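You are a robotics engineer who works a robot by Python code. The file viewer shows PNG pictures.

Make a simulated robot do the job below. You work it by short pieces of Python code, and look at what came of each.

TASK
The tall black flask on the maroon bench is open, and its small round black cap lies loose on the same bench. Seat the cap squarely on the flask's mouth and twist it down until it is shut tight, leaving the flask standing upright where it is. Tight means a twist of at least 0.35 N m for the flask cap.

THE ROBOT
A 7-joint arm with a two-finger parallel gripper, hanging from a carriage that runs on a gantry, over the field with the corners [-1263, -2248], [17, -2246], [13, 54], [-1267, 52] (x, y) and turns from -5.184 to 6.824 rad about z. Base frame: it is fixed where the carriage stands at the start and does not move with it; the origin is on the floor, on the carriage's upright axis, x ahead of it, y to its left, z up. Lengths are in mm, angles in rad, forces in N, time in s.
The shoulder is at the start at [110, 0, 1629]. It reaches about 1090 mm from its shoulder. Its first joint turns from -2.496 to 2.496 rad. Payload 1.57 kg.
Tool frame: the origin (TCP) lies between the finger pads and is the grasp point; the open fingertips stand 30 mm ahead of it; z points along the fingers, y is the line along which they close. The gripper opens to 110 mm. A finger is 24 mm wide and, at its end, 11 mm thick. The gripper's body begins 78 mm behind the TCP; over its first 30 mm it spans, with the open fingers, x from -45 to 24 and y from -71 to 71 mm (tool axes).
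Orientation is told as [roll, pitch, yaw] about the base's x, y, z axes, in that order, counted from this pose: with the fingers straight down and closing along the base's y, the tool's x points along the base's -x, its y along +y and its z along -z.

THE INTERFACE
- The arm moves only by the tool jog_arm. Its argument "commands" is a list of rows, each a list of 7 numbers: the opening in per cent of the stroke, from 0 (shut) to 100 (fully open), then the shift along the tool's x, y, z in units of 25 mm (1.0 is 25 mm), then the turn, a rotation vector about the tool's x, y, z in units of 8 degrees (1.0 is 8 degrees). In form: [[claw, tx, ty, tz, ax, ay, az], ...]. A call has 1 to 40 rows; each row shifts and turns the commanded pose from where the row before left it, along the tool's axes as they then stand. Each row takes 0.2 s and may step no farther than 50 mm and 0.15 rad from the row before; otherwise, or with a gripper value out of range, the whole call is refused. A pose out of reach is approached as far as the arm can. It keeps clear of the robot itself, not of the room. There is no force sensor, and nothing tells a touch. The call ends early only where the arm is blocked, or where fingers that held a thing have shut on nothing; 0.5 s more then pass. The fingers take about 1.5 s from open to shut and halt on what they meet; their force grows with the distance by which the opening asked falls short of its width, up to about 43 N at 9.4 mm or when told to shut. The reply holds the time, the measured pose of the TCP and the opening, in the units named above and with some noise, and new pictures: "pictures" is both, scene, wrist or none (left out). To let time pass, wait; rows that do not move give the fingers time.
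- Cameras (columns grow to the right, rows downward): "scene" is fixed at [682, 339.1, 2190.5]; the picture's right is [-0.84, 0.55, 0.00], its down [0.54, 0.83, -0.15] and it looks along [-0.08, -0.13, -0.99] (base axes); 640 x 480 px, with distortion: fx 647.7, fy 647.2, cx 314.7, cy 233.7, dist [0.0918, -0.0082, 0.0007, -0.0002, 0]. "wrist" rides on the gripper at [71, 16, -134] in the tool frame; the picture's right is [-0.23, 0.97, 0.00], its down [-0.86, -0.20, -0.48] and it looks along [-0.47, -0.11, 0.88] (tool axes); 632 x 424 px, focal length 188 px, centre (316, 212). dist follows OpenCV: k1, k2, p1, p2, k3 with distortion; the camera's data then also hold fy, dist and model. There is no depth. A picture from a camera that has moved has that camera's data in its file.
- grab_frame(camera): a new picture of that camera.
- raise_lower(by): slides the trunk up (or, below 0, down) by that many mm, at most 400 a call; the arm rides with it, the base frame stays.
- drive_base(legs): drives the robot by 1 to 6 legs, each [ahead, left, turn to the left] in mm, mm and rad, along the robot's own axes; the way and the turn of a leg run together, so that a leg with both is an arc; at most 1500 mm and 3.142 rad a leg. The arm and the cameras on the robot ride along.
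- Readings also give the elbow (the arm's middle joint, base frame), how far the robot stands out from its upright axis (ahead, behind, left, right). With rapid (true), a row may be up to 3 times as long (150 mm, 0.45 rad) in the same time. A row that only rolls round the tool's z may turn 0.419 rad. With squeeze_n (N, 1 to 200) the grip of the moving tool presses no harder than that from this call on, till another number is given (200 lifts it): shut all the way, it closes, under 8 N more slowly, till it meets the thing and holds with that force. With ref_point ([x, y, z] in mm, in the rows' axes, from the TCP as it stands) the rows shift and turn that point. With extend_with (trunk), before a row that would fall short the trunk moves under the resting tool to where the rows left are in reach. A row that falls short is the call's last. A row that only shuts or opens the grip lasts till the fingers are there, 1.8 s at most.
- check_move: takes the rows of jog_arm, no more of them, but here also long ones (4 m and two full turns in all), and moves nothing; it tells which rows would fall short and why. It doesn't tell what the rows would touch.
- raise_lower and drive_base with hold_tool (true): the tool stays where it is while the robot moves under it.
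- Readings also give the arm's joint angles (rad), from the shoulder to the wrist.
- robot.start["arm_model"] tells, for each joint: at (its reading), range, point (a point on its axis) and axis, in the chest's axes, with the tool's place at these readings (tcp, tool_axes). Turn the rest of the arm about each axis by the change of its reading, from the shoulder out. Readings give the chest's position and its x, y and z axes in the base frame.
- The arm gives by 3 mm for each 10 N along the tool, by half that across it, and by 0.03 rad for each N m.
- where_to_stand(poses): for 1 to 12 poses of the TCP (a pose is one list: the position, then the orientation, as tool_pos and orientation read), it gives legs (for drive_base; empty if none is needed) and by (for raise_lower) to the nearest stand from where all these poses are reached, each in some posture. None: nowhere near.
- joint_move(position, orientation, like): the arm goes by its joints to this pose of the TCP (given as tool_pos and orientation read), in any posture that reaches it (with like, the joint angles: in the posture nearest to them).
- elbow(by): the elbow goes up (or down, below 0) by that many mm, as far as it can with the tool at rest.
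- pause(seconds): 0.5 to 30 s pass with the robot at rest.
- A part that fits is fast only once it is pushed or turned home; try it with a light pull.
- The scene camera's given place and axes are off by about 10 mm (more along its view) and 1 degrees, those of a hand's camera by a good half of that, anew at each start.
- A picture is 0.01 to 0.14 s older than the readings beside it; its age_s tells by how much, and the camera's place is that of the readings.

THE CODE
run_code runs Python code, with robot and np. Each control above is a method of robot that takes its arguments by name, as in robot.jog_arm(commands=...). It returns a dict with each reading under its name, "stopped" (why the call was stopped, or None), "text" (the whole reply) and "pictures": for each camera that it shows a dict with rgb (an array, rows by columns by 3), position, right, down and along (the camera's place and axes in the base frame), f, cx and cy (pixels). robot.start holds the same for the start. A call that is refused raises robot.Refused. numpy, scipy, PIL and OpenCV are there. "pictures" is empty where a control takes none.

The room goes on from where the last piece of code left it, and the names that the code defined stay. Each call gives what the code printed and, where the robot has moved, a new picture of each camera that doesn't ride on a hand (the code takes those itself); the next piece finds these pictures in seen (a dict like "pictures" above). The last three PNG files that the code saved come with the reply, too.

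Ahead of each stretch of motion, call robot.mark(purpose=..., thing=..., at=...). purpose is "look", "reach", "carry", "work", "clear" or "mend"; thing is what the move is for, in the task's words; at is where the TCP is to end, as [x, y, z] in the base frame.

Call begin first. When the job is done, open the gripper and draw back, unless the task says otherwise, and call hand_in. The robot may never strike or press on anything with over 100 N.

Request:
begin()

```text
The code runs in /workdir/runs/start0.
time_s: 0.0
tool_pos: [400.7, 519.8, 1164.5]
orientation: [-0.001, 0.0, 0.0]
finger_gap: 110.0
joint angles: [-0.215, 0.358, -0.63, 0.18, -0.539, -0.686, 1.159]
elbow: [315.0, 324.4, 1400.0]
trunk travel left (down, up): [-482.0, 113.0]
robot x, y, heading: [3.7, 1.7, -0.0]
stands out: [460.0, 140.0, 591.0, 100.0]
chest position: [-1.0, 0.4, 1543.2]
chest axes: [[1.0, 0.0, 0.0], [0.0, 1.0, 0.0], [0.0, 0.0, 1.0]]
at 0 s; pictures: scene
```

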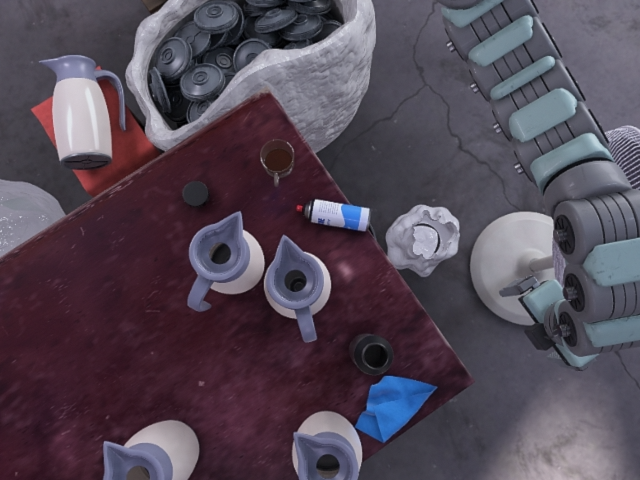

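```python
import numpy as np, cv2
from PIL import Image
s=robot.start
for k,v in s.items():
    if k!='pictures': print(k, v)
for k,p in s['pictures'].items():
    print(k,{a:b for a,b in p.items() if a!='rgb'})
sc=s['pictures']['scene']
Image.fromarray(sc['rgb']).resize((1280,960),Image.LANCZOS).save('scene.png')
w=robot.grab_frame(camera='wrist')
print(w['text'])
wp=w['pictures']['wrist']
print({a:b for a,b in wp.items() if a!='rgb'})
Image.fromarray(wp['rgb']).resize((1264,848),Image.LANCZOS).save('wrist.png')
```

```text
stopped None
text time_s: 0.0
tool_pos: [400.7, 519.8, 1164.5]
orientation: [-0.001, 0.0, 0.0]
finger_gap: 110.0
joint angles: [-0.215, 0.358, -0.63, 0.18, -0.539, -0.686, 1.159]
elbow: [315.0, 324.4, 1400.0]
trunk travel left (down, up): [-482.0, 113.0]
robot x, y, heading: [3.7, 1.7, -0.0]
stands out: [460.0, 140.0, 591.0, 100.0]
chest position: [-1.0, 0.4, 1543.2]
chest axes: [[1.0, 0.0, 0.0], [0.0, 1.0, 0.0], [0.0, 0.0, 1.0]]
time_s 0.0
tool_pos [400.7, 519.8, 1164.5]
orientation [-0.001, 0.0, 0.0]
finger_gap 110.0
joint angles [-0.215, 0.358, -0.63, 0.18, -0.539, -0.686, 1.159]
elbow [315.0, 324.4, 1400.0]
trunk travel left (down, up) [-482.0, 113.0]
robot x, y, heading [3.7, 1.7, -0.0]
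stands out [460.0, 140.0, 591.0, 100.0]
chest position [-1.0, 0.4, 1543.2]
chest axes [[1.0, 0.0, 0.0], [0.0, 1.0, 0.0], [0.0, 0.0, 1.0]]
arm_model {'at': [-0.21433, 0.35797, -0.62937, 0.18012, -0.53948, -0.68661, 1.1589], 'range': [[-2.46091, 2.46091], [-0.41888, 0.64577], [-0.62832, 0.62832], [-0.29671, 0.64577], [-2.86234, 2.86234], [-0.68068, 0.68068], [-3.00197, 3.00197]], 'point': [[110.0, 0.0, 85.0], [174.1, 13.9, -110.2], [267.1, 73.4, -166.3], [314.0, 323.3, -142.4], [337.0, 376.0, -111.8], [400.0, 520.2, -147.2], [399.9, 520.2, -207.2]], 'axis': [[0.0, 0.0, -1.0], [0.638, -2.9314, 0.0], [-0.9316, -0.2027, -1.7581], [3.5311, -0.4885, -1.8147], [0.3534, 0.8089, 0.4699], [2.7493, -1.2006, -0.001], [-0.0003, 0.0002, -1.0]], 'slides': [False, False, False, False, False, False, False], 'tcp': [399.9, 520.3, -380.2], 'tool_axes': [[-1.0, -0.0002, 0.0003], [-0.0002, 1.0, 0.0002], [-0.0003, 0.0002, -1.0]]}
scene {'position': array([ 682. ,  339.1, 2190.5]), 'right': array([-0.8356,  0.5493,  0.    ]), 'down': array([ 0.543 ,  0.826 , -0.1512]), 'along': array([-0.0831, -0.1264, -0.9885]), 'f': 647.7, 'cx': 314.7, 'cy': 233.7, 'fy': 647.2, 'dist': array([ 0.0918, -0.0082,  0.0007, -0.0002,  0.    ]), 'model': 'radial', 'age_s': 0.11}
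wrist {'position': array([ 328.9,  535.3, 1296.1]), 'right': array([2.274e-01, 9.738e-01, 2.000e-04]), 'down': array([ 0.8552, -0.1998,  0.4783]), 'along': array([ 0.4659, -0.1086, -0.8781]), 'f': 188.4, 'cx': 316.0, 'cy': 212.0, 'age_s': 0.025}
taken
{'position': array([ 328.9,  535.3, 1296.1]), 'right': array([2.274e-01, 9.738e-01, 2.000e-04]), 'down': array([ 0.8552, -0.1998,  0.4783]), 'along': array([ 0.4659, -0.1086, -0.8781]), 'f': 188.4, 'cx': 316.0, 'cy': 212.0, 'age_s': 0.025}
at 0 s; pictures: scene.png, wrist.png
```

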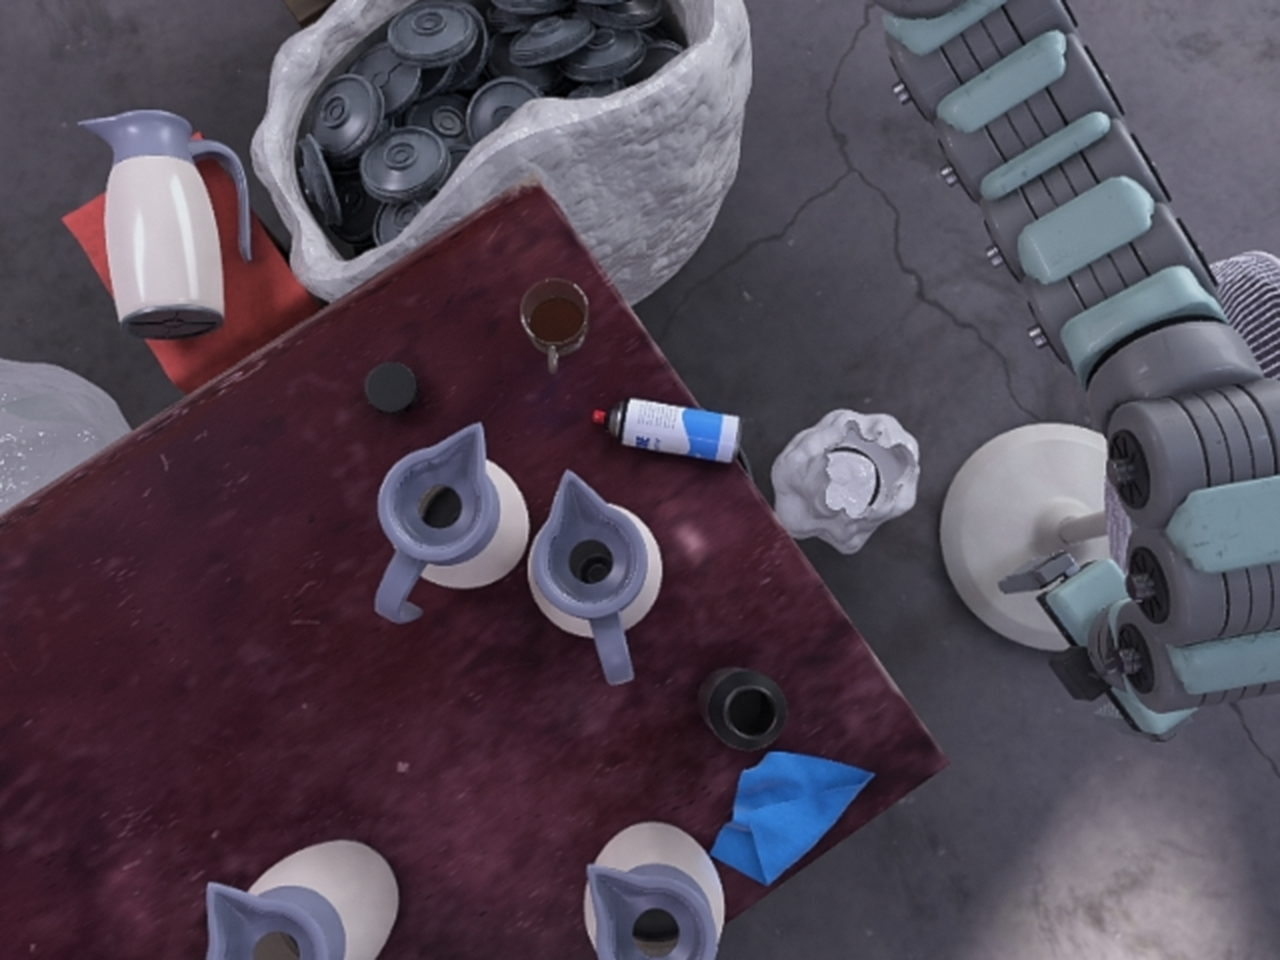

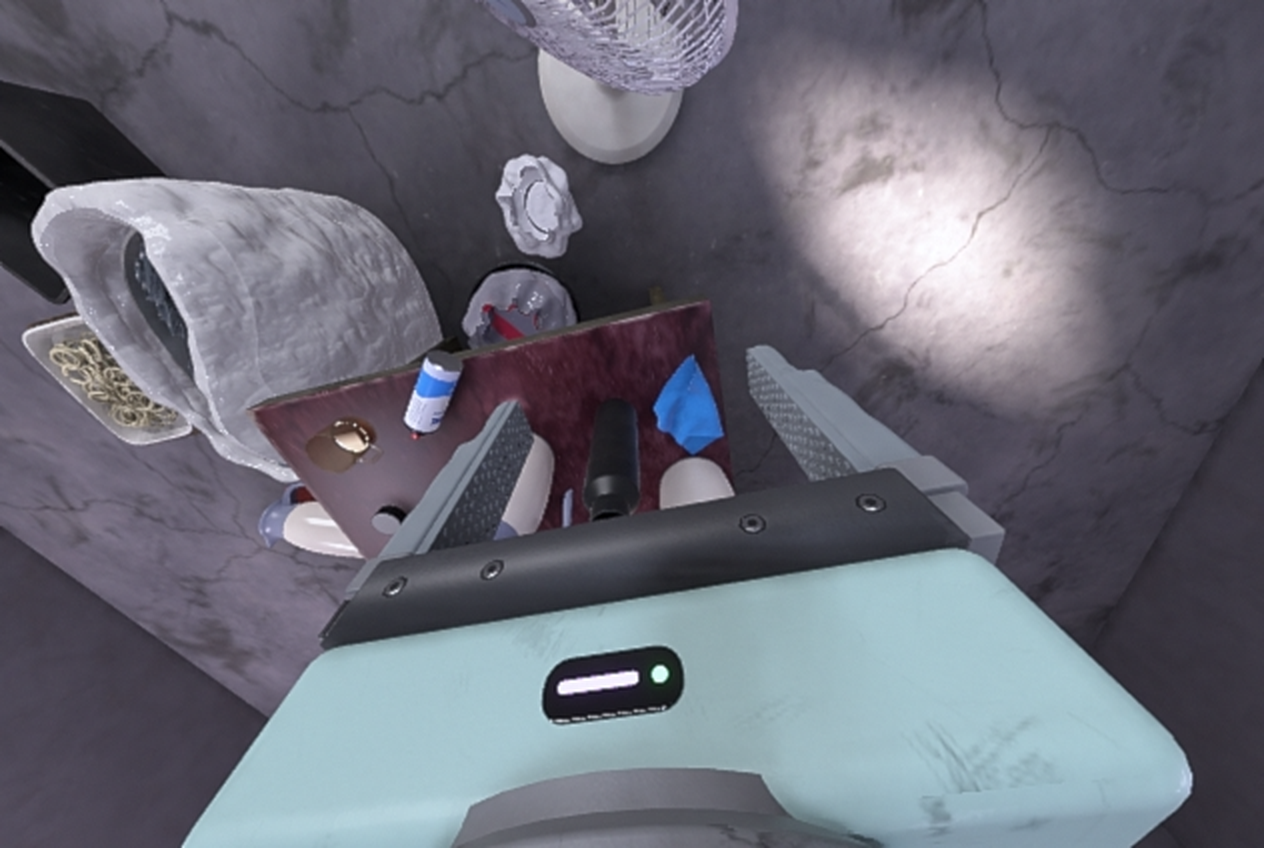

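```python
def ray(p,u,v):
    if 'dist' in p:
        K=np.array([[p['f'],0,p['cx']],[0,p['fy'],p['cy']],[0,0,1]])
        x,y=cv2.undistortPoints(np.array([[[u,v]]],float),K,np.array(p['dist'],float))[0,0]
    else:
        x,y=(u-p['cx'])/p['f'],(v-p['cy'])/p['f']
    d=p['along']+x*p['right']+y*p['down']
    return np.array(p['position'],float), d/np.linalg.norm(d)
def proj(p,X):
    X=np.atleast_2d(X).astype(float)-p['position']
    c=np.stack([X@p['right'],X@p['down'],X@p['along']],1)
    if 'dist' in p:
        K=np.array([[p['f'],0,p['cx']],[0,p['fy'],p['cy']],[0,0,1]])
        return cv2.projectPoints(c,np.zeros(3),np.zeros(3),K,np.array(p['dist'],float))[0][:,0]
    return np.stack([c[:,0]/c[:,2]*p['f']+p['cx'],c[:,1]/c[:,2]*p['f']+p['cy']],1)
def tri(rs):
    A=np.zeros((3,3));b=np.zeros(3)
    for o,d in rs:
        M=np.eye(3)-np.outer(d,d);A+=M;b+=M@o
    X=np.linalg.solve(A,b)
    return X,[np.linalg.norm(np.cross(X-o,d)) for o,d in rs]
def onz(p,u,v,z):
    o,d=ray(p,u,v);return o+d*(z-o[2])/d[2]
def crop(p,x0,y0,x1,y1,k,name,gam=1.0):
    im=p['rgb'][y0:y1,x0:x1].astype(float)/255
    im=(im**gam*255).astype(np.uint8)
    Image.fromarray(im).resize(((x1-x0)*k,(y1-y0)*k),Image.BICUBIC).save(name)
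crop(sc,320,300,440,420,8,'a.png',0.6)
crop(sc,160,130,310,240,7,'b.png',0.6)
crop(wp,110,130,390,300,5,'c.png',0.7)
for n,a,b in [('cornerNear',(473.5,381),(354,151)),('corner2',(269,91),(125,204)),('cap',(195,193),(193,259)),('cloth',(437,387),(346,178)),('nozzle',(298,208),(207,218))]:
    print(n,tri([ray(sc,*a),ray(wp,*b)]))
```

```text
cornerNear (array([452.11525319, 612.99701352, 752.63671925]), [np.float64(2.529293598478471), np.float64(2.529293598478359)])
corner2 (array([ 460.0691689 , -203.44351584,  688.11396092]), [np.float64(4.268395774210935), np.float64(4.26839577421089)])
cap (array([739.27504795, -82.5799795 , 707.37063404]), [np.float64(2.178777498091901), np.float64(2.178777498092028)])
cloth (array([524.80882923, 580.21045469, 751.81550551]), [np.float64(1.6840640186955367), np.float64(1.6840640186955276)])
nozzle (array([562.73567613,  84.91348768, 728.67333418]), [np.float64(5.692723147896522), np.float64(5.692723147896531)])
at 0 s; pictures: a.png, b.png, c.png
```

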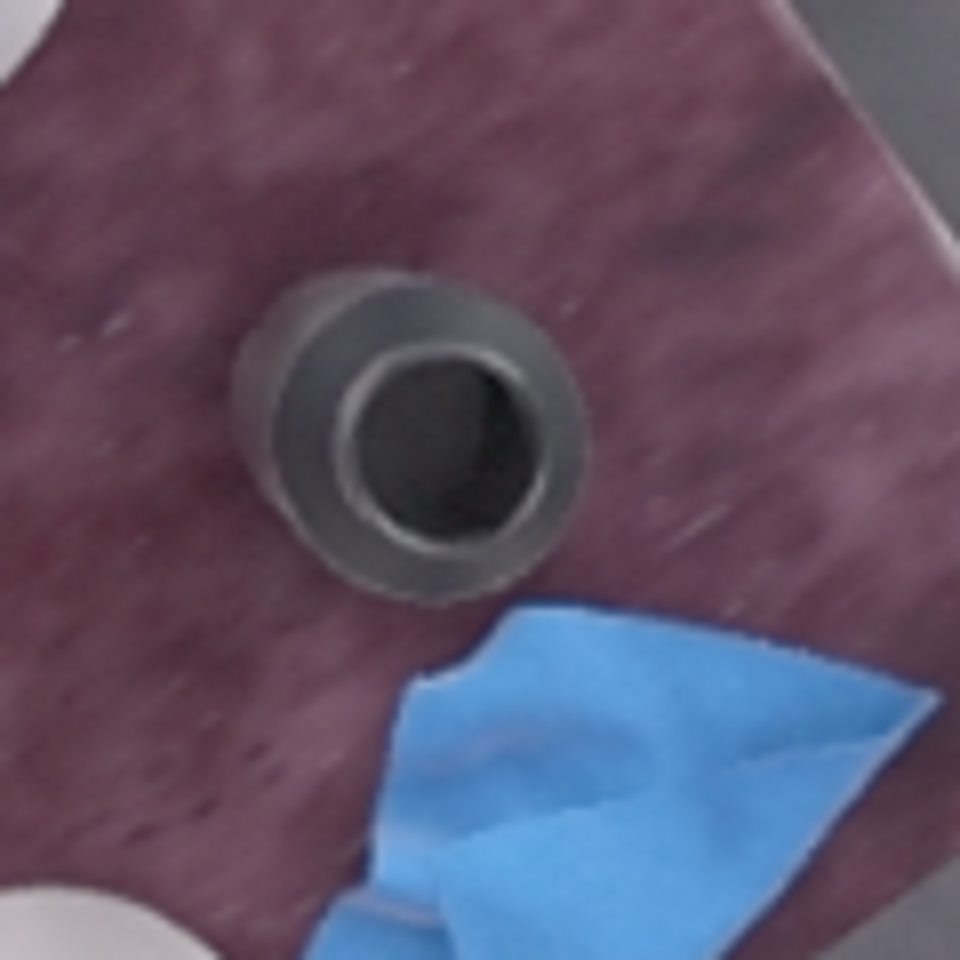

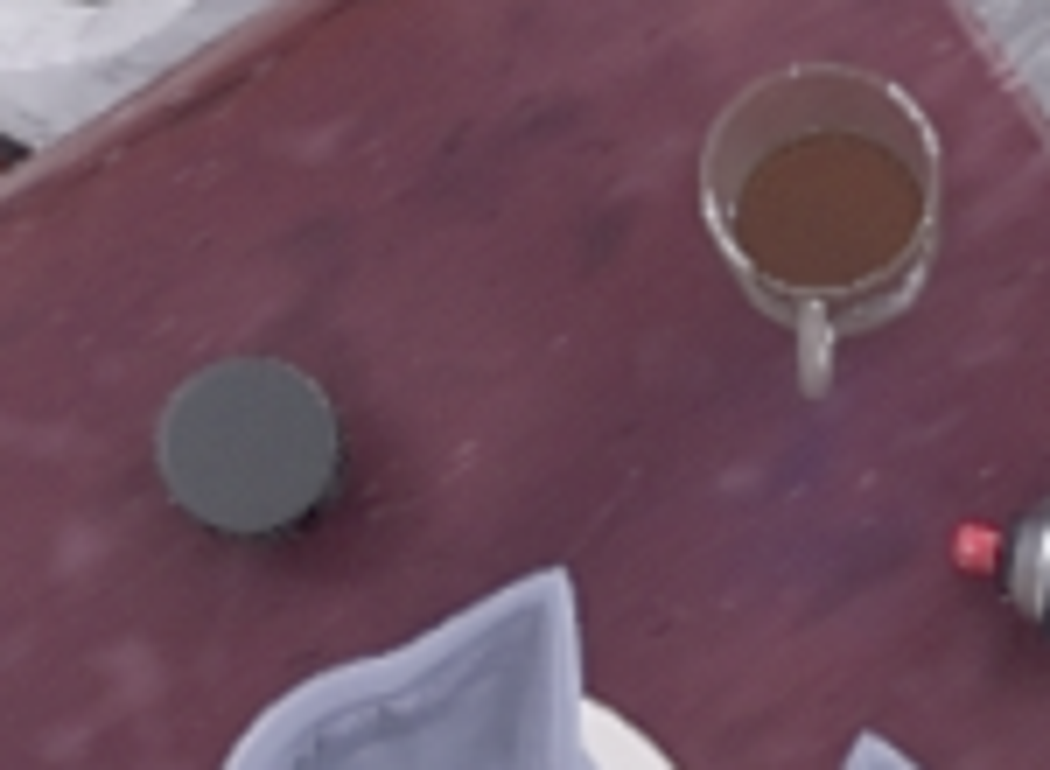

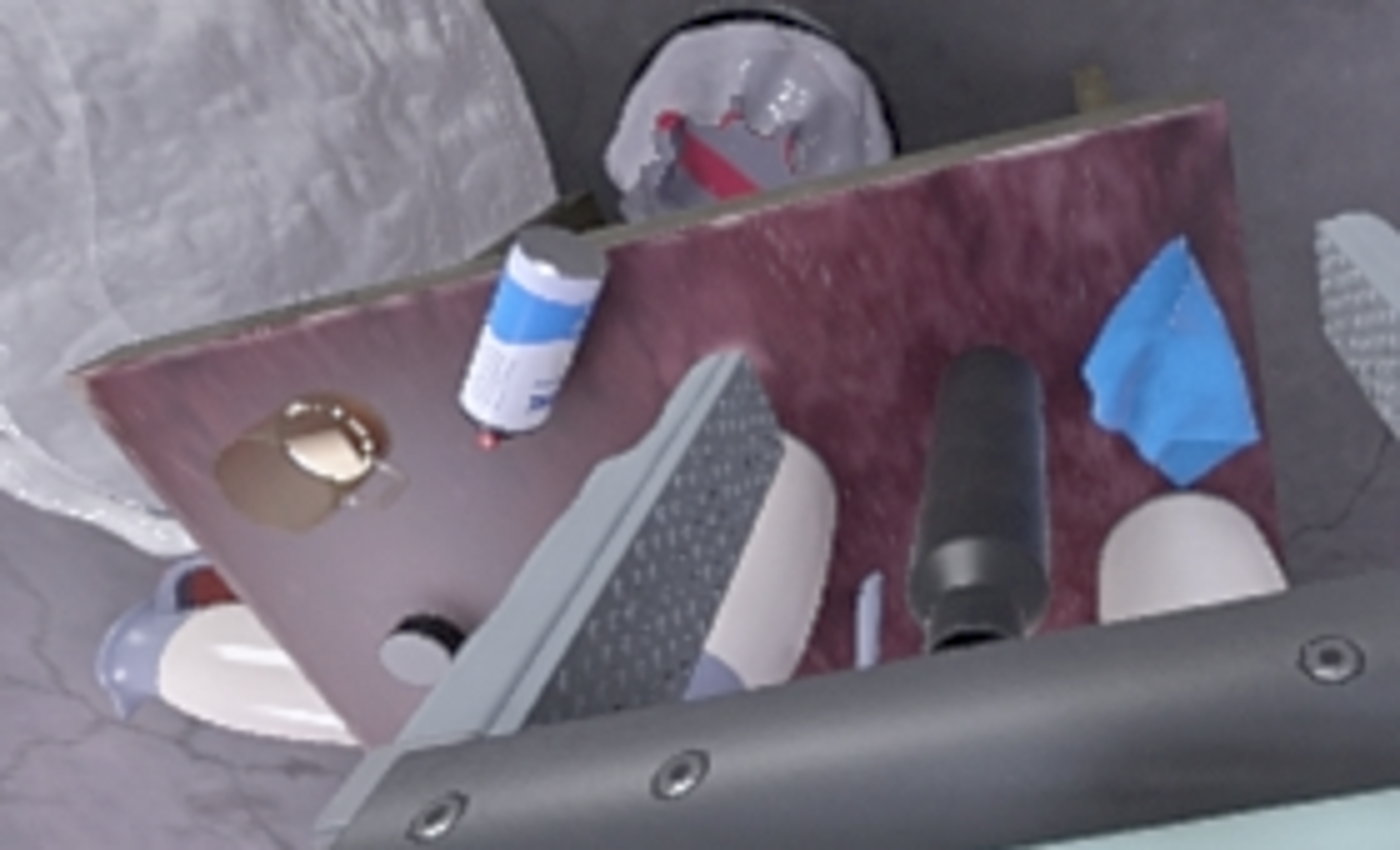

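```python
from scipy.spatial.transform import Rotation as Rot
R0=np.diag([-1.,1,-1])
def Rof(o): return Rot.from_euler('xyz',o).as_matrix()@R0
for n,uv,z in [('flask mouth',(375.5,355.7),970),('jug1',(220,253),1020),('jug1 spout',(240,212),1020),('jug1 base',(235,262),780),('jug2',(295,281),1020),('jug2 handle',(308,340),980),('jug3',(327,466),1020),('cap',(195,193),745),('mug',(277,155),810)]:
    print(n,onz(sc,*uv,z).round(0))
print(robot.where_to_stand(poses=[[740,-80,735,0,0,1.57],[740,-80,1130,0,0,1.57],[620,440,1130,0,0,3.1],[620,440,960,0,0,3.1],[620,440,960,0,0,0]]))
def rows_for(p0,Ra,poses,claw):
    rows=[];p=np.array(p0,float);R=Ra
    for i,(q,Rq) in enumerate(poses):
        d=R.T@(np.array(q)-p);rv=Rot.from_matrix(R.T@Rq).as_rotvec()
        c=claw[i] if hasattr(claw,'__len__') else claw
        rows.append([float(c)]+list(map(float,d/25))+list(map(float,np.degrees(rv)/8)))
        p=np.array(q,float);R=Rq
    return rows
r=robot.check_move(commands=rows_for(s['tool_pos'],Rof(s['orientation']),[([740,-80,1130],Rof([0,0,1.57])),([740,-80,735],Rof([0,0,1.57]))],100))
print(r)
```

```text
flask mouth [611. 435. 970.]
jug1 [ 747.  125. 1020.]
jug1 spout [ 676.   80. 1020.]
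jug1 base [743. 115. 780.]
jug2 [ 661.  242. 1020.]
jug2 handle [699. 343. 980.]
jug3 [ 787.  538. 1020.]
cap [736. -73. 745.]
mug [539. -29. 810.]
{'stopped': None, 'text': 'legs: []\nby: -200.0', 'legs': [], 'by': -200.0, 'pictures': {}}
{'stopped': None, 'text': 'would fall short: row 1, 2 (row 1: joint 3, 6 at its end (1 is at the shoulder); short by 688.0 mm and 1.571 rad; the last pose is in reach with the trunk moved by -200.0 mm; with extend_with the robot looks for a place from which the rows are in reach)', 'would fall short': 'row 1, 2 (row 1: joint 3, 6 at its end (1 is at the shoulder); short by 688.0 mm and 1.571 rad; the last pose is in reach with the trunk moved by -200.0 mm; with extend_with the robot looks for a place from which the rows are in reach)', 'pictures': {}}
at 0 s; pictures: scene
```

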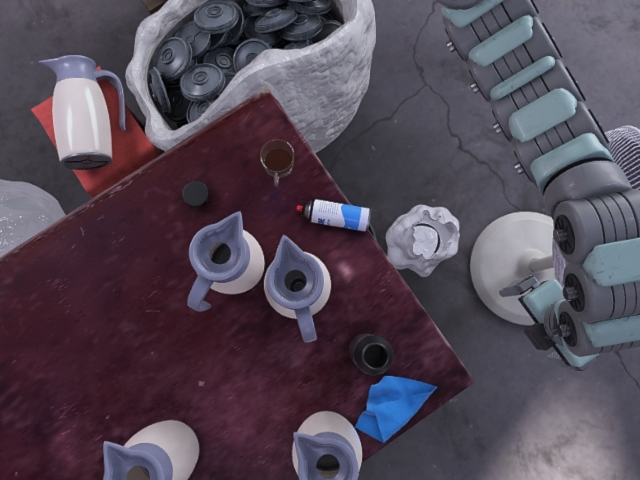

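```python
am=s['arm_model']
AT=np.array(am['at']);RG=np.array(am['range']);PT=np.array(am['point']);AX=np.array(am['axis'])
def fk(q,chest=np.array([-1,0.4,1543.2]),allp=False):
    R=np.eye(3);t=np.zeros(3);pts=[]
    for i in range(7):
        pts.append(R@PT[i]+t+chest)
        Ri=Rot.from_rotvec(AX[i]*(q[i]-AT[i])).as_matrix()
        t=t+R@(PT[i]-Ri@PT[i]);R=R@Ri
    p=R@np.array(am['tcp'])+t+chest;Rt=R@np.array(am['tool_axes']).T
    return (p,Rt,np.array(pts)) if allp else (p,Rt)
from scipy.optimize import least_squares
def ik(p,R,dz=0,q0=None,w=0.5):
    ch=np.array([-1,0.4,1543.2+dz]);mid=RG.mean(1);half=(RG[:,1]-RG[:,0])/2
    def f(q):
        a,b=fk(q,ch)
        return np.r_[a-p,300*Rot.from_matrix(b@R.T).as_rotvec(),w*((q-mid)/half)[:6]**2]
    if q0 is None:q0=AT
    r=least_squares(f,np.clip(q0,RG[:,0]+1e-3,RG[:,1]-1e-3),bounds=(RG[:,0],RG[:,1]))
    return r.x,np.linalg.norm(r.fun[:6])
np.set_printoptions(suppress=True,precision=3,linewidth=150)
for dz in [100,0,-100,-200,-300]:
    print('dz',dz)
    for p,y in [([500,350,1150],0.3),([740,-80,1130],1.57),([740,-80,900],1.57),([740,-80,735],1.57),([611,435,1100],3),([611,435,970],3)]:
        best=None
        for q0 in [AT,[0,0.3,0,0.1,0,-0.5,-1],[-.7,0.3,0,0.1,0,-0.5,-2]]:
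            q,e=ik(np.array(p),Rof([0,0,y]),dz,q0)
            if best is None or e<best[1]-0.05:best=(q,e)
        print(p,best[0],round(best[1],1))
```

```text
dz 100
[500, 350, 1150] [-0.374  0.501 -0.219 -0.14  -0.036 -0.316  0.531] 0.0
[740, -80, 1130] [ 0.328  0.362 -0.108  0.173 -0.102 -0.592 -1.728] 5.3
[740, -80, 900] [ 0.342  0.243 -0.098  0.173 -0.134 -0.427 -1.763] 93.3
[740, -80, 735] [ 0.362  0.178 -0.088  0.173 -0.127 -0.337 -1.803] 195.2
[611, 435, 1100] [-0.511  0.349 -0.107  0.173 -0.105 -0.56  -2.321] 34.2
[611, 435, 970] [-0.505  0.281 -0.102  0.173 -0.125 -0.469 -2.339] 79.7
dz 0
[500, 350, 1150] [-1.046  0.571  0.281 -0.119 -0.081 -0.405  0.216] 0.0
[740, -80, 1130] [ 0.329  0.476 -0.103  0.06  -0.03  -0.556 -1.698] 0.0
[740, -80, 900] [ 0.333  0.291 -0.103  0.173 -0.126 -0.497 -1.745] 46.6
[740, -80, 735] [ 0.349  0.215 -0.094  0.173 -0.134 -0.387 -1.777] 130.1
[611, 435, 1100] [-0.513  0.404 -0.109  0.173 -0.079 -0.628 -2.31 ] 14.2
[611, 435, 970] [-0.51   0.332 -0.106  0.173 -0.111 -0.539 -2.325] 42.7
dz -100
[500, 350, 1150] [-1.084  0.646  0.29  -0.112 -0.2   -0.478  0.262] 0.0
[740, -80, 1130] [ 0.313  0.542 -0.088  0.047  0.01  -0.603 -1.705] 0.0
[740, -80, 900] [ 0.329  0.345 -0.107  0.173 -0.109 -0.57  -1.732] 12.8
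[740, -80, 735] [ 0.338  0.259 -0.1    0.173 -0.132 -0.451 -1.756] 75.6
[611, 435, 1100] [-0.511  0.466 -0.107  0.164 -0.042 -0.681 -2.297] 7.6
[611, 435, 970] [-0.513  0.387 -0.109  0.173 -0.088 -0.608 -2.313] 18.8
dz -200
[500, 350, 1150] [-1.45   0.646  0.466  0.067 -0.329 -0.681  0.097] 0.2
[740, -80, 1130] [ 0.34   0.587 -0.1    0.075  0.042 -0.681 -1.694] 5.6
[740, -80, 900] [ 0.331  0.449 -0.106  0.079 -0.047 -0.556 -1.7  ] 0.0
[740, -80, 735] [ 0.331  0.31  -0.105  0.173 -0.121 -0.523 -1.74 ] 33.3
[611, 435, 1100] [-0.505  0.55  -0.101  0.109  0.018 -0.681 -2.284] 17.9
[611, 435, 970] [-0.512  0.444 -0.108  0.173 -0.056 -0.671 -2.302] 8.1
dz -300
[500, 350, 1150] [-1.373  0.646  0.388  0.083 -0.366 -0.681  0.13 ] 81.4
[740, -80, 1130] [ 0.293  0.646 -0.062  0.051  0.054 -0.681 -1.719] 39.8
[740, -80, 900] [ 0.318  0.525 -0.092  0.044  0.001 -0.583 -1.703] 0.0
[740, -80, 735] [ 0.328  0.365 -0.108  0.173 -0.101 -0.596 -1.728] 4.1
[611, 435, 1100] [-0.494  0.623 -0.097  0.071  0.067 -0.681 -2.283] 43.8
[611, 435, 970] [-0.507  0.526 -0.103  0.124  0.001 -0.681 -2.286] 13.0
at 0 s; pictures: none, as the robot has not moved
```

```python
P0=np.array(s['tool_pos']);Rs=Rof(s['orientation'])
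for tgt,y in [([420,490,1164],0.1),([440,450,1164],0.1),([490,370,1164],0.3),([490,370,1140],0.3),([470,370,1140],0.3),([400,400,1140],0.3),([600,150,1140],0.9),([740,-80,1130],1.57),([700,-80,1130],1.57)]:
    print(tgt,robot.check_move(commands=rows_for(P0,Rs,[(tgt,Rof([0,0,y]))],100))['text'])
for ps in [[[740,-80,735,0,0,1.57]],[[740,-80,700,0,0,1.57]],[[740,-80,1130,0,0,1.57]],[[611,435,1130,0,0,3.1]],[[611,435,960,0,0,3.1]],[[611,435,900,0,0,3.1]]]:
    print(ps,robot.where_to_stand(poses=ps)['text'])
```

```text
[420, 490, 1164] would fall short: row 1 (row 1: joint 3, 6 at its end (1 is at the shoulder); short by 33.0 mm and 0.087 rad; the last pose is in reach with the trunk moved by 50.0 mm; with extend_with the robot looks for a place from which the rows are in reach)
[440, 450, 1164] would fall short: row 1 (row 1: joint 3, 6 at its end (1 is at the shoulder); short by 78.0 mm and 0.105 rad; the last pose is in reach with the trunk moved by 100.0 mm; with extend_with the robot looks for a place from which the rows are in reach)
[490, 370, 1164] would fall short: row 1 (row 1: joint 3, 6 at its end (1 is at the shoulder); short by 173.0 mm and 0.297 rad; the last pose is in reach with the trunk moved by 100.0 mm; with extend_with the robot looks for a place from which the rows are in reach)
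[490, 370, 1140] would fall short: row 1 (row 1: joint 3, 6 at its end (1 is at the shoulder); short by 174.0 mm and 0.297 rad; the last pose is in reach with the trunk moved by 50.0 mm; with extend_with the robot looks for a place from which the rows are in reach)
[470, 370, 1140] would fall short: row 1 (row 1: joint 3, 6 at its end (1 is at the shoulder); short by 165.0 mm and 0.297 rad; the last pose is in reach with the trunk moved by 50.0 mm; with extend_with the robot looks for a place from which the rows are in reach)
[400, 400, 1140] would fall short: row 1 (row 1: joint 3, 6 at its end (1 is at the shoulder); short by 121.0 mm and 0.297 rad; the last pose is in reach with the trunk moved by 100.0 mm; with extend_with the robot looks for a place from which the rows are in reach)
[600, 150, 1140] would fall short: row 1 (row 1: joint 3, 6 at its end (1 is at the shoulder); short by 419.0 mm and 0.89 rad; the last pose is in reach with the trunk moved by 50.0 mm; with extend_with the robot looks for a place from which the rows are in reach)
[740, -80, 1130] would fall short: row 1 (row 1: joint 3, 6 at its end (1 is at the shoulder); short by 688.0 mm and 1.571 rad; another posture of the arm reaches the last pose; with extend_with the robot looks for a place from which the rows are in reach)
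[700, -80, 1130] would fall short: row 1 (row 1: joint 3, 6 at its end (1 is at the shoulder); short by 669.0 mm and 1.571 rad; another posture of the arm reaches the last pose; with extend_with the robot looks for a place from which the rows are in reach)
[[740, -80, 735, 0, 0, 1.57]] legs: []
by: -400.0
[[740, -80, 700, 0, 0, 1.57]] legs: [[10.1, -75.6, 0.0]]
by: -400.0
[[740, -80, 1130, 0, 0, 1.57]] legs: []
by: 0.0
[[611, 435, 1130, 0, 0, 3.1]] legs: []
by: -100.0
[[611, 435, 960, 0, 0, 3.1]] legs: []
by: -300.0
[[611, 435, 900, 0, 0, 3.1]] legs: []
by: -300.0
at 0 s; pictures: scene
```

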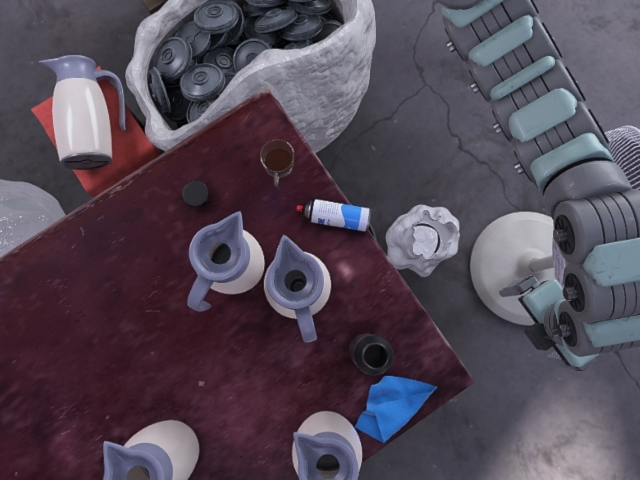

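```python
NH=[1,3,2,4,1,3,1]
LAX=[np.array(a,float) for a in [[0,0,-1],[0,-1,0],[-1,0,0],[0,-1,0],[0,0,-1],[0,-1,0],[0,0,-1]]]
def rot(a,t):
    K=np.array([[0,-a[2],a[1]],[a[2],0,-a[0]],[-a[1],a[0],0]]);return np.eye(3)+np.sin(t)*K+(1-np.cos(t))*K@K
def chain(q,L):
    gaps=[0,L[0],L[2],L[4],L[6],L[7],L[9]];sp=[0,L[1],L[3],L[5],0,L[8],0]
    R=np.eye(3);p=np.array([110.,0,85]);pts=[];axs=[];allh=[]
    for j in range(7):
        hs=[]
        for k in range(NH[j]):
            p=p-R[:,2]*(gaps[j] if k==0 else sp[j]);hs.append(p);allh.append(p)
            R=R@rot(LAX[j],q[j])
        pts.append(np.mean(hs,0));axs.append(R@LAX[j]*NH[j])
    p=p-R[:,2]*L[10]
    return p,R,np.array(pts),np.array(axs),np.array(allh)
def f(L):
    p,R,pts,axs,_=chain(AT,L);return np.r_[(pts-PT).ravel(),p-am['tcp']]
r=least_squares(f,np.ones(11)*60);LL=r.x
print(LL,np.abs(r.fun).max(),np.linalg.svd(r.jac)[1])
p,R,pts,axs,allh=chain(AT,LL);print(axs-AX);print(R);print(allh)
RT=R.T@np.array(am['tool_axes']).T;print(RT)
```

```text
[  75.76    79.818   44.756  100.168  -17.129  142.305 -104.181   86.108   39.416   50.35   173.   ] 49.52698657821859 [7.463 5.993 2.182 1.801 1.335 0.832 0.64  0.439 0.329 0.247 0.161]
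[[ 0.  0.  0.]
 [ 0.  0.  0.]
 [ 0. -0. -0.]
 [-0.  0.  0.]
 [-0. -0.  0.]
 [-0.  0.  0.]
 [ 0.  0.  0.]]
[[ 1. -0.  0.]
 [ 0.  1. -0.]
 [-0.  0.  1.]]
[[ 110.       0.      85.   ]
 [ 110.       0.       9.24 ]
 [ 137.326    5.948  -65.519]
 [ 188.515   17.091 -125.74 ]
 [ 226.958   25.459 -147.075]
 [ 283.972   98.213 -185.675]
 [ 282.923   81.3   -183.169]
 [ 303.378  222.114 -181.247]
 [ 334.905  358.683 -156.641]
 [ 376.484  486.589 -110.145]
 [ 339.671  402.322 -159.109]
 [ 370.098  471.971 -118.639]
 [ 385.563  507.393 -126.367]
 [ 395.557  530.301 -156.846]
 [ 395.549  530.318 -207.196]]
[[-1. -0. -0.]
 [-0.  1. -0.]
 [ 0. -0. -1.]]
at 0 s; pictures: none, as the robot has not moved
```

```python
LI=np.cumsum(NH)-1
def f(L):
    p,R,pts,axs,ah=chain(AT,L);return np.r_[(ah[LI]-PT).ravel(),p-am['tcp']]
r=least_squares(f,np.ones(11)*60);LL=r.x
print(LL,np.abs(r.fun).max())
def fk(q,chest):
    p,R,_,_,ah=chain(q,LL);return p+chest,R@RT,ah+chest
mid=RG.mean(1);half=(RG[:,1]-RG[:,0])/2
def ik(p,R,ch,q0=None,w=0.5):
    def f(q):
        a,b,_=fk(q,ch)
        return np.r_[a-p,300*Rot.from_matrix(b@R.T).as_rotvec(),w*((q-mid)/half)[:6]**2]
    if q0 is None:q0=AT
    r=least_squares(f,np.clip(q0,RG[:,0]+1e-3,RG[:,1]-1e-3),bounds=(RG[:,0],RG[:,1]))
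    return r.x,np.linalg.norm(r.fun[:6])
CH=np.array([-1,0.4,1543.2])
for dz in [100,0,-100,-200,-300,-400]:
    print('dz',dz)
    for p,y in [([500,350,1150],0.3),([740,-80,1130],1.57),([740,-80,900],1.57),([740,-80,735],1.57),([611,435,1100],3),([611,435,970],3)]:
        az=np.arctan2(p[1],p[0]-110)
        q,e=ik(np.array(p),Rof([0,0,y]),CH+[0,0,dz],[-az,0.4,-0.05,0.05,0,-0.5,az-y])
        print(p,q,round(e,1))
```

```text
[ 84.991  65.161  65.19   65.059  65.062  65.195  65.136  59.052  65.168  60.    173.   ] 0.052226057079996835
dz 100
[500, 350, 1150] [-0.259  0.178 -0.531  0.362 -1.005 -0.681  0.078] 0.0
[740, -80, 1130] [ 0.712  0.443 -0.386  0.013 -0.17  -0.483 -1.505] 0.0
[740, -80, 900] [ 0.127  0.342  0.     0.004  0.    -0.313 -1.697] 55.5
[740, -80, 735] [ 0.127  0.275  0.    -0.002  0.    -0.203 -1.697] 150.5
[611, 435, 1100] [-0.714  0.445 -0.     0.01   0.    -0.457 -2.286] 1.6
[611, 435, 970] [-0.714  0.379 -0.     0.006  0.    -0.358 -2.286] 43.7
dz 0
[500, 350, 1150] [ 0.181  0.392 -0.628  0.129 -0.368 -0.681  0.617] 56.8
[740, -80, 1130] [ 0.859  0.477 -0.492  0.051 -0.116 -0.565 -1.464] 0.0
[740, -80, 900] [ 0.127  0.39   0.     0.008  0.    -0.392 -1.697] 12.8
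[740, -80, 735] [ 0.127  0.313 -0.     0.002  0.    -0.265 -1.697] 89.5
[611, 435, 1100] [-0.242  0.484 -0.318  0.027 -0.07  -0.528 -2.125] 0.0
[611, 435, 970] [-0.714  0.429 -0.     0.009  0.    -0.435 -2.286] 9.6
dz -100
[500, 350, 1150] [ 0.245  0.57  -0.628  0.079  0.198 -0.681  0.782] 56.1
[740, -80, 1130] [ 0.869  0.523 -0.499  0.091 -0.    -0.644 -1.441] 0.0
[740, -80, 900] [ 0.626  0.429 -0.326  0.012 -0.174 -0.464 -1.532] 0.0
[740, -80, 735] [ 0.127  0.358 -0.     0.006  0.    -0.34  -1.697] 39.2
[611, 435, 1100] [-0.159  0.53  -0.375  0.054  0.014 -0.6   -2.089] 0.0
[611, 435, 970] [-0.306  0.471 -0.274  0.021 -0.081 -0.507 -2.147] 0.0
dz -200
[500, 350, 1150] [ 0.324  0.646 -0.628  0.092  0.469 -0.681  0.826] 52.4
[740, -80, 1130] [ 0.815  0.61  -0.441  0.079  0.224 -0.681 -1.417] 0.0
[740, -80, 900] [ 0.833  0.468 -0.472  0.036 -0.135 -0.538 -1.471] 0.0
[740, -80, 735] [ 0.127  0.408  0.     0.009  0.    -0.42  -1.697] 0.6
[611, 435, 1100] [-0.21   0.586 -0.331  0.067  0.125 -0.661 -2.086] 0.0
[611, 435, 970] [-0.168  0.516 -0.369  0.046 -0.016 -0.579 -2.096] 0.0
dz -300
[500, 350, 1150] [ 0.425  0.646 -0.628  0.143  0.585 -0.681  0.863] 99.9
[740, -80, 1130] [ 0.82   0.646 -0.411  0.086  0.341 -0.681 -1.412] 49.5
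[740, -80, 900] [ 0.876  0.507 -0.505  0.081 -0.045 -0.623 -1.449] 0.0
[740, -80, 735] [ 0.724  0.445 -0.394  0.014 -0.168 -0.486 -1.501] 0.0
[611, 435, 1100] [-0.332  0.646 -0.237  0.046  0.193 -0.681 -2.127] 19.0
[611, 435, 970] [-0.181  0.568 -0.354  0.065  0.093 -0.644 -2.083] 0.0
dz -400
[500, 350, 1150] [ 0.542  0.646 -0.628  0.201  0.739 -0.681  0.941] 152.3
[740, -80, 1130] [ 0.907  0.646 -0.422  0.135  0.437 -0.681 -1.368] 116.5
[740, -80, 900] [ 0.831  0.575 -0.461  0.096  0.137 -0.681 -1.423] 0.0
[740, -80, 735] [ 0.862  0.479 -0.494  0.053 -0.112 -0.57  -1.463] 0.0
[611, 435, 1100] [-0.212  0.646 -0.284  0.095  0.282 -0.681 -2.075] 90.2
[611, 435, 970] [-0.323  0.641 -0.247  0.041  0.185 -0.681 -2.123] 0.0
at 0 s; pictures: none, as the robot has not moved
```

```python
def grab(cam,n=8):
    ps=[robot.grab_frame(camera=cam)['pictures'][cam] for _ in range(n)]
    o=dict(ps[-1]);o['rgbf']=np.mean([p['rgb'] for p in ps],0);o['rgb']=o['rgbf'].round().astype(np.uint8)
    for k in ['position','right','down','along']:
        a=np.array([p[k] for p in ps]);o[k]=a.mean(0);o[k+'_sd']=a.std(0)
    return o
W={};W[0]=grab('wrist');S0=grab('scene')
print({k:v for k,v in W[0].items() if 'rgb' not in k})
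from scipy.interpolate import CubicSpline, PchipInterpolator
def path(wps,vmax=35,wmax=0.12,nmin=3):
    # wps: rows [x,y,z,roll,pitch,yaw]; smooth, eased
    wps=np.array(wps,float)
    d=np.diff(wps,axis=0);seg=np.maximum(np.linalg.norm(d[:,:3],axis=1)/vmax,np.linalg.norm(d[:,3:],axis=1)/wmax)
    t=np.r_[0,np.cumsum(np.maximum(seg,1e-6))];sp=PchipInterpolator(t,wps)
    n=max(nmin,int(np.ceil(t[-1]))+2)
    v=np.minimum(1,np.minimum(np.arange(1,n+1),np.arange(n,0,-1))/3);u=np.cumsum(v)/v.sum()*t[-1]
    return sp(u)
def mk(wps,claw,**k):
    P=path(wps,**k)
    if hasattr(claw,'__len__'): claw=np.linspace(claw[0],claw[1],len(P)+1)[1:]
    return rows_for(wps[0][:3],Rof(wps[0][3:]),[(p[:3],Rof(p[3:])) for p in P],claw)
def pol(az,r,z,yaw): return [110+r*np.cos(np.radians(az)),r*np.sin(np.radians(az)),z,0,0,yaw]
cur=list(P0)+[0,0,0]
wA=pol(48,640,1160,0.35);wB=pol(26,645,1160,0.9);wC=[738,-78,1150,0,0,1.57]
print(wA,wB)
print(robot.check_move(commands=mk([cur,wA],100))['text'])
print(robot.check_move(commands=mk([cur,wA,wB,wC],100))['text'])
```

```text
{'position': array([ 328.9,  535.3, 1296.1]), 'right': array([0.227, 0.974, 0.   ]), 'down': array([ 0.855, -0.2  ,  0.478]), 'along': array([ 0.466, -0.109, -0.878]), 'f': 188.4, 'cx': 316.0, 'cy': 212.0, 'age_s': 0.025, 'position_sd': array([0., 0., 0.]), 'right_sd': array([0., 0., 0.]), 'down_sd': array([0., 0., 0.]), 'along_sd': array([0., 0., 0.])}
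[np.float64(538.2435880696693), np.float64(475.6126883055323), 1160, 0, 0, 0.35] [np.float64(689.7221598629627), np.float64(282.7493896789549), 1160, 0, 0, 0.9]
every row is in reach
every row is in reach
at 0 s; pictures: scene
```

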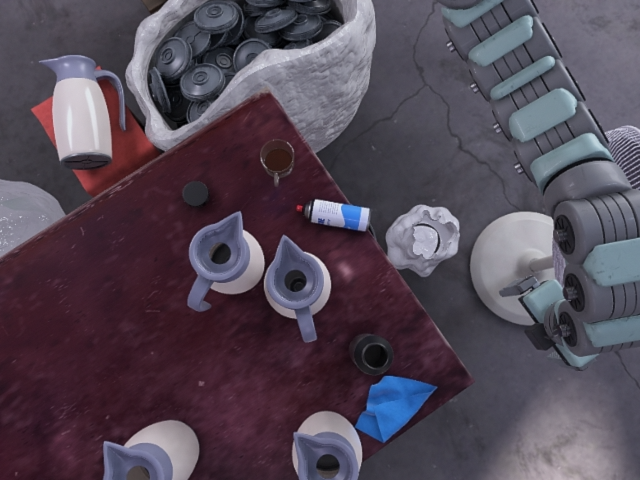

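```python
robot.mark(purpose='reach',thing='flask cap',at=[738,-78,745])
wA=pol(45,642,1162,0.4)
r=robot.jog_arm(commands=mk([cur,wA],100));cur=wA
print(r['text'])
W[1]=grab('wrist');RD={1:r}
print({k:v for k,v in W[1].items() if 'rgb' not in k and 'sd' not in k})
crop(W[1],0,0,632,424,2,'wrist.png',0.8)
crop(W[1],180,130,440,290,5,'a.png',0.7)
```

```text
time_s: 2.1
tool_pos: [563.1, 453.9, 1159.8]
orientation: [0.003, 0.002, 0.403]
finger_gap: 110.0
joint angles: [-0.068, 0.503, -0.482, 0.049, -0.047, -0.578, 0.623]
elbow: [449.5, 265.5, 1455.4]
joints allow a turn about the tool's z of: [2.443, -3.491]
trunk travel left (down, up): [-482.0, 113.0]
robot x, y, heading: [3.7, 1.7, -0.0]
stands out: [627.0, 140.0, 524.0, 100.0]
chest position: [-1.0, 0.4, 1543.4]
chest axes: [[1.0, 0.0, 0.0], [0.0, 1.0, 0.0], [0.0, 0.0, 1.0]]
{'position': array([ 490.2,  440.2, 1293.9]), 'right': array([-0.171,  0.985,  0.003]), 'down': array([0.866, 0.149, 0.477]), 'along': array([ 0.469,  0.084, -0.879]), 'f': 188.4, 'cx': 316.0, 'cy': 212.0, 'age_s': 0.04}
at 2 s; pictures: scene, wrist.png, a.png
```

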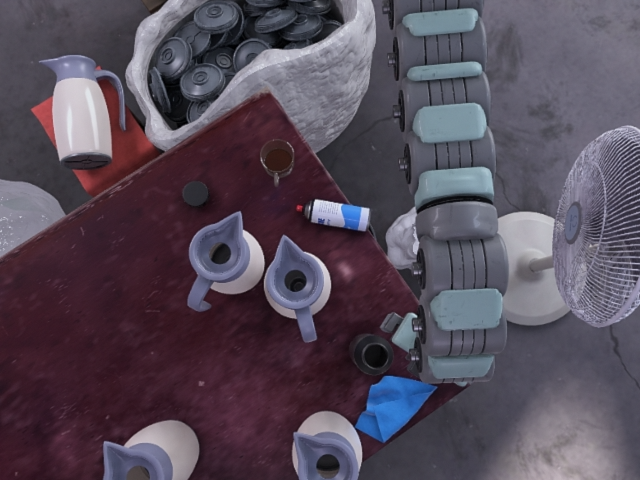

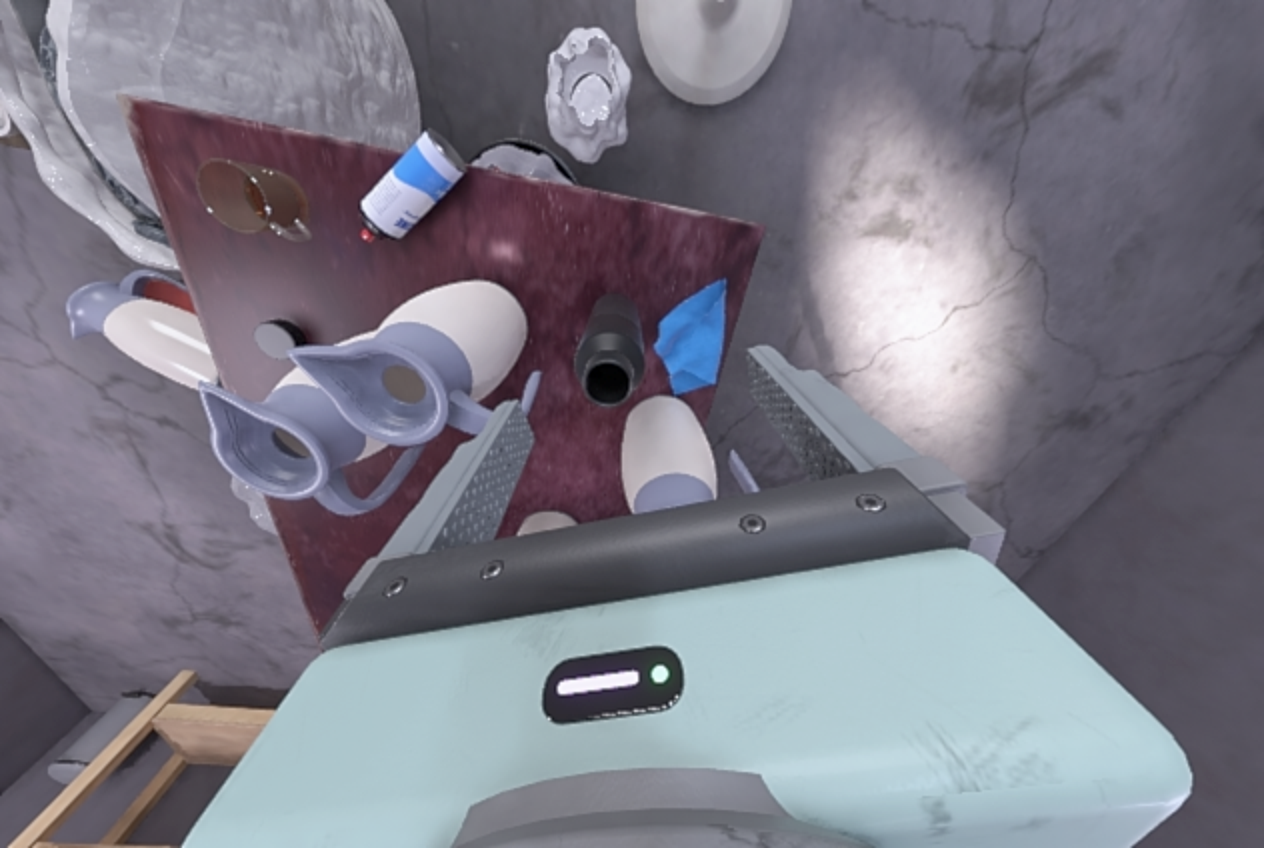

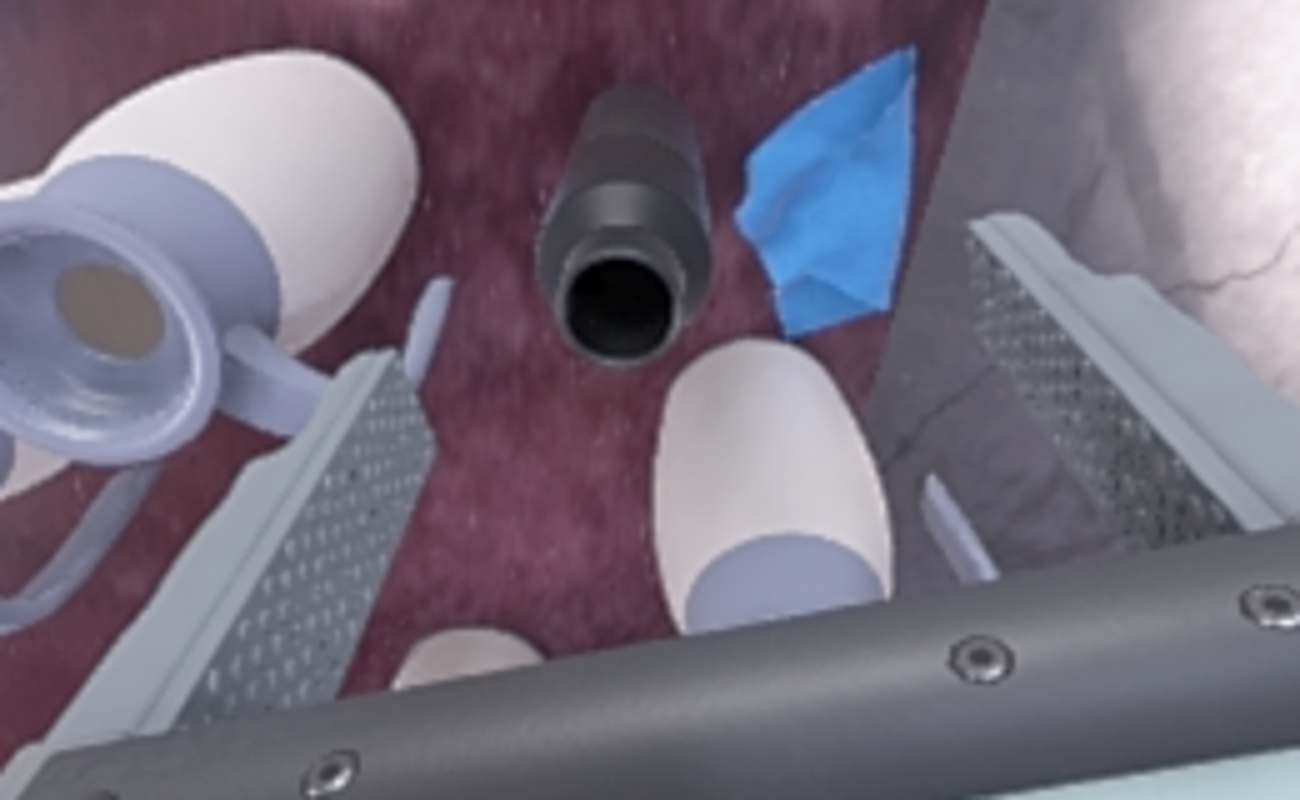

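```python
for n,a,b in [('spout1',(240,211.5),(100,191.5)),('spout2',(283.5,235),(145,176)),('mouth',(375.5,355.7),(303.3,191.2)),('cap',(195,193),(137,170)),('cloth',(437,386.5),(362.5,139)),('corner',(473.5,381),(381.5,114))]:
    print(n,tri([ray(sc,*a),ray(W[1],*b)]))
for n,a,b in [('cap',(193,260.5),(137,170)),('cloth',(346,177),(362.5,139)),('corner',(354.5,151),(381.5,114))]:
    print(n,tri([ray(W[0],*a),ray(W[1],*b)]))
```

```text
spout1 (array([680.414,  73.354, 975.152]), [np.float64(6.279171390502741), np.float64(6.279171390502784)])
spout2 (array([636.583, 157.267, 971.887]), [np.float64(7.491110027307829), np.float64(7.491110027307793)])
mouth (array([612.899, 436.799, 995.485]), [np.float64(3.757090018739956), np.float64(3.7570900187399494)])
cap (array([741.259, -77.614, 719.911]), [np.float64(4.95029892625636), np.float64(4.950298926256394)])
cloth (array([531.151, 566.023, 807.102]), [np.float64(2.6804776823133856), np.float64(2.6804776823131875)])
corner (array([468.236, 591.959, 822.05 ]), [np.float64(7.269826242766167), np.float64(7.269826242766154)])
cap (array([754.613, -94.289, 698.206]), [np.float64(0.4181278271951447), np.float64(0.41812782719516034)])
cloth (array([540.104, 587.98 , 704.146]), [np.float64(1.7899849960488794), np.float64(1.7899849960491032)])
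corner (array([468.022, 627.308, 687.68 ]), [np.float64(0.756684244316803), np.float64(0.7566842443169551)])
at 2 s; pictures: none, as the robot has not moved
```

```python
wB=pol(24,642,1155,0.95)
r=robot.jog_arm(commands=mk([cur,pol(34.5,642,1158,0.675),wB],100));cur=wB
print(r['text'])
W[2]=grab('wrist');RD[2]=r
crop(W[2],0,0,632,424,2,'a.png',0.8)
wC=[745,-85,1140,0,0,1.57]
r=robot.jog_arm(commands=mk([cur,pol(8,642,1150,1.27),wC],100));cur=wC
print(r['text'])
W[3]=grab('wrist');RD[3]=r
crop(W[3],0,0,632,424,2,'wrist.png',0.8)
```

```text
time_s: 4.3
tool_pos: [698.7, 260.0, 1153.5]
orientation: [0.003, -0.001, 0.95]
finger_gap: 110.0
joint angles: [0.286, 0.531, -0.471, 0.01, 0.021, -0.541, -0.293]
elbow: [528.1, 128.3, 1465.5]
joints allow a turn about the tool's z of: [3.316, -2.618]
trunk travel left (down, up): [-482.0, 113.0]
robot x, y, heading: [3.7, 1.7, -0.0]
stands out: [766.0, 140.0, 325.0, 111.0]
chest position: [-1.0, 0.4, 1543.4]
chest axes: [[1.0, 0.0, 0.0], [0.0, 1.0, -0.0001], [0.0, 0.0001, 1.0]]
time_s: 7.3
tool_pos: [744.4, -83.7, 1141.1]
orientation: [0.0, -0.006, 1.568]
finger_gap: 110.0
joint angles: [0.834, 0.546, -0.475, -0.019, 0.059, -0.511, -1.459]
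elbow: [535.6, -108.6, 1469.0]
joints allow a turn about the tool's z of: [4.538, -1.396]
trunk travel left (down, up): [-482.0, 113.0]
robot x, y, heading: [3.7, 1.7, -0.0]
stands out: [816.0, 140.0, 118.0, 208.0]
chest position: [-0.9, 0.4, 1543.4]
chest axes: [[1.0, 0.0, 0.0001], [0.0, 1.0, 0.0001], [-0.0001, -0.0001, 1.0]]
at 7 s; pictures: scene, a.png, wrist.png
```

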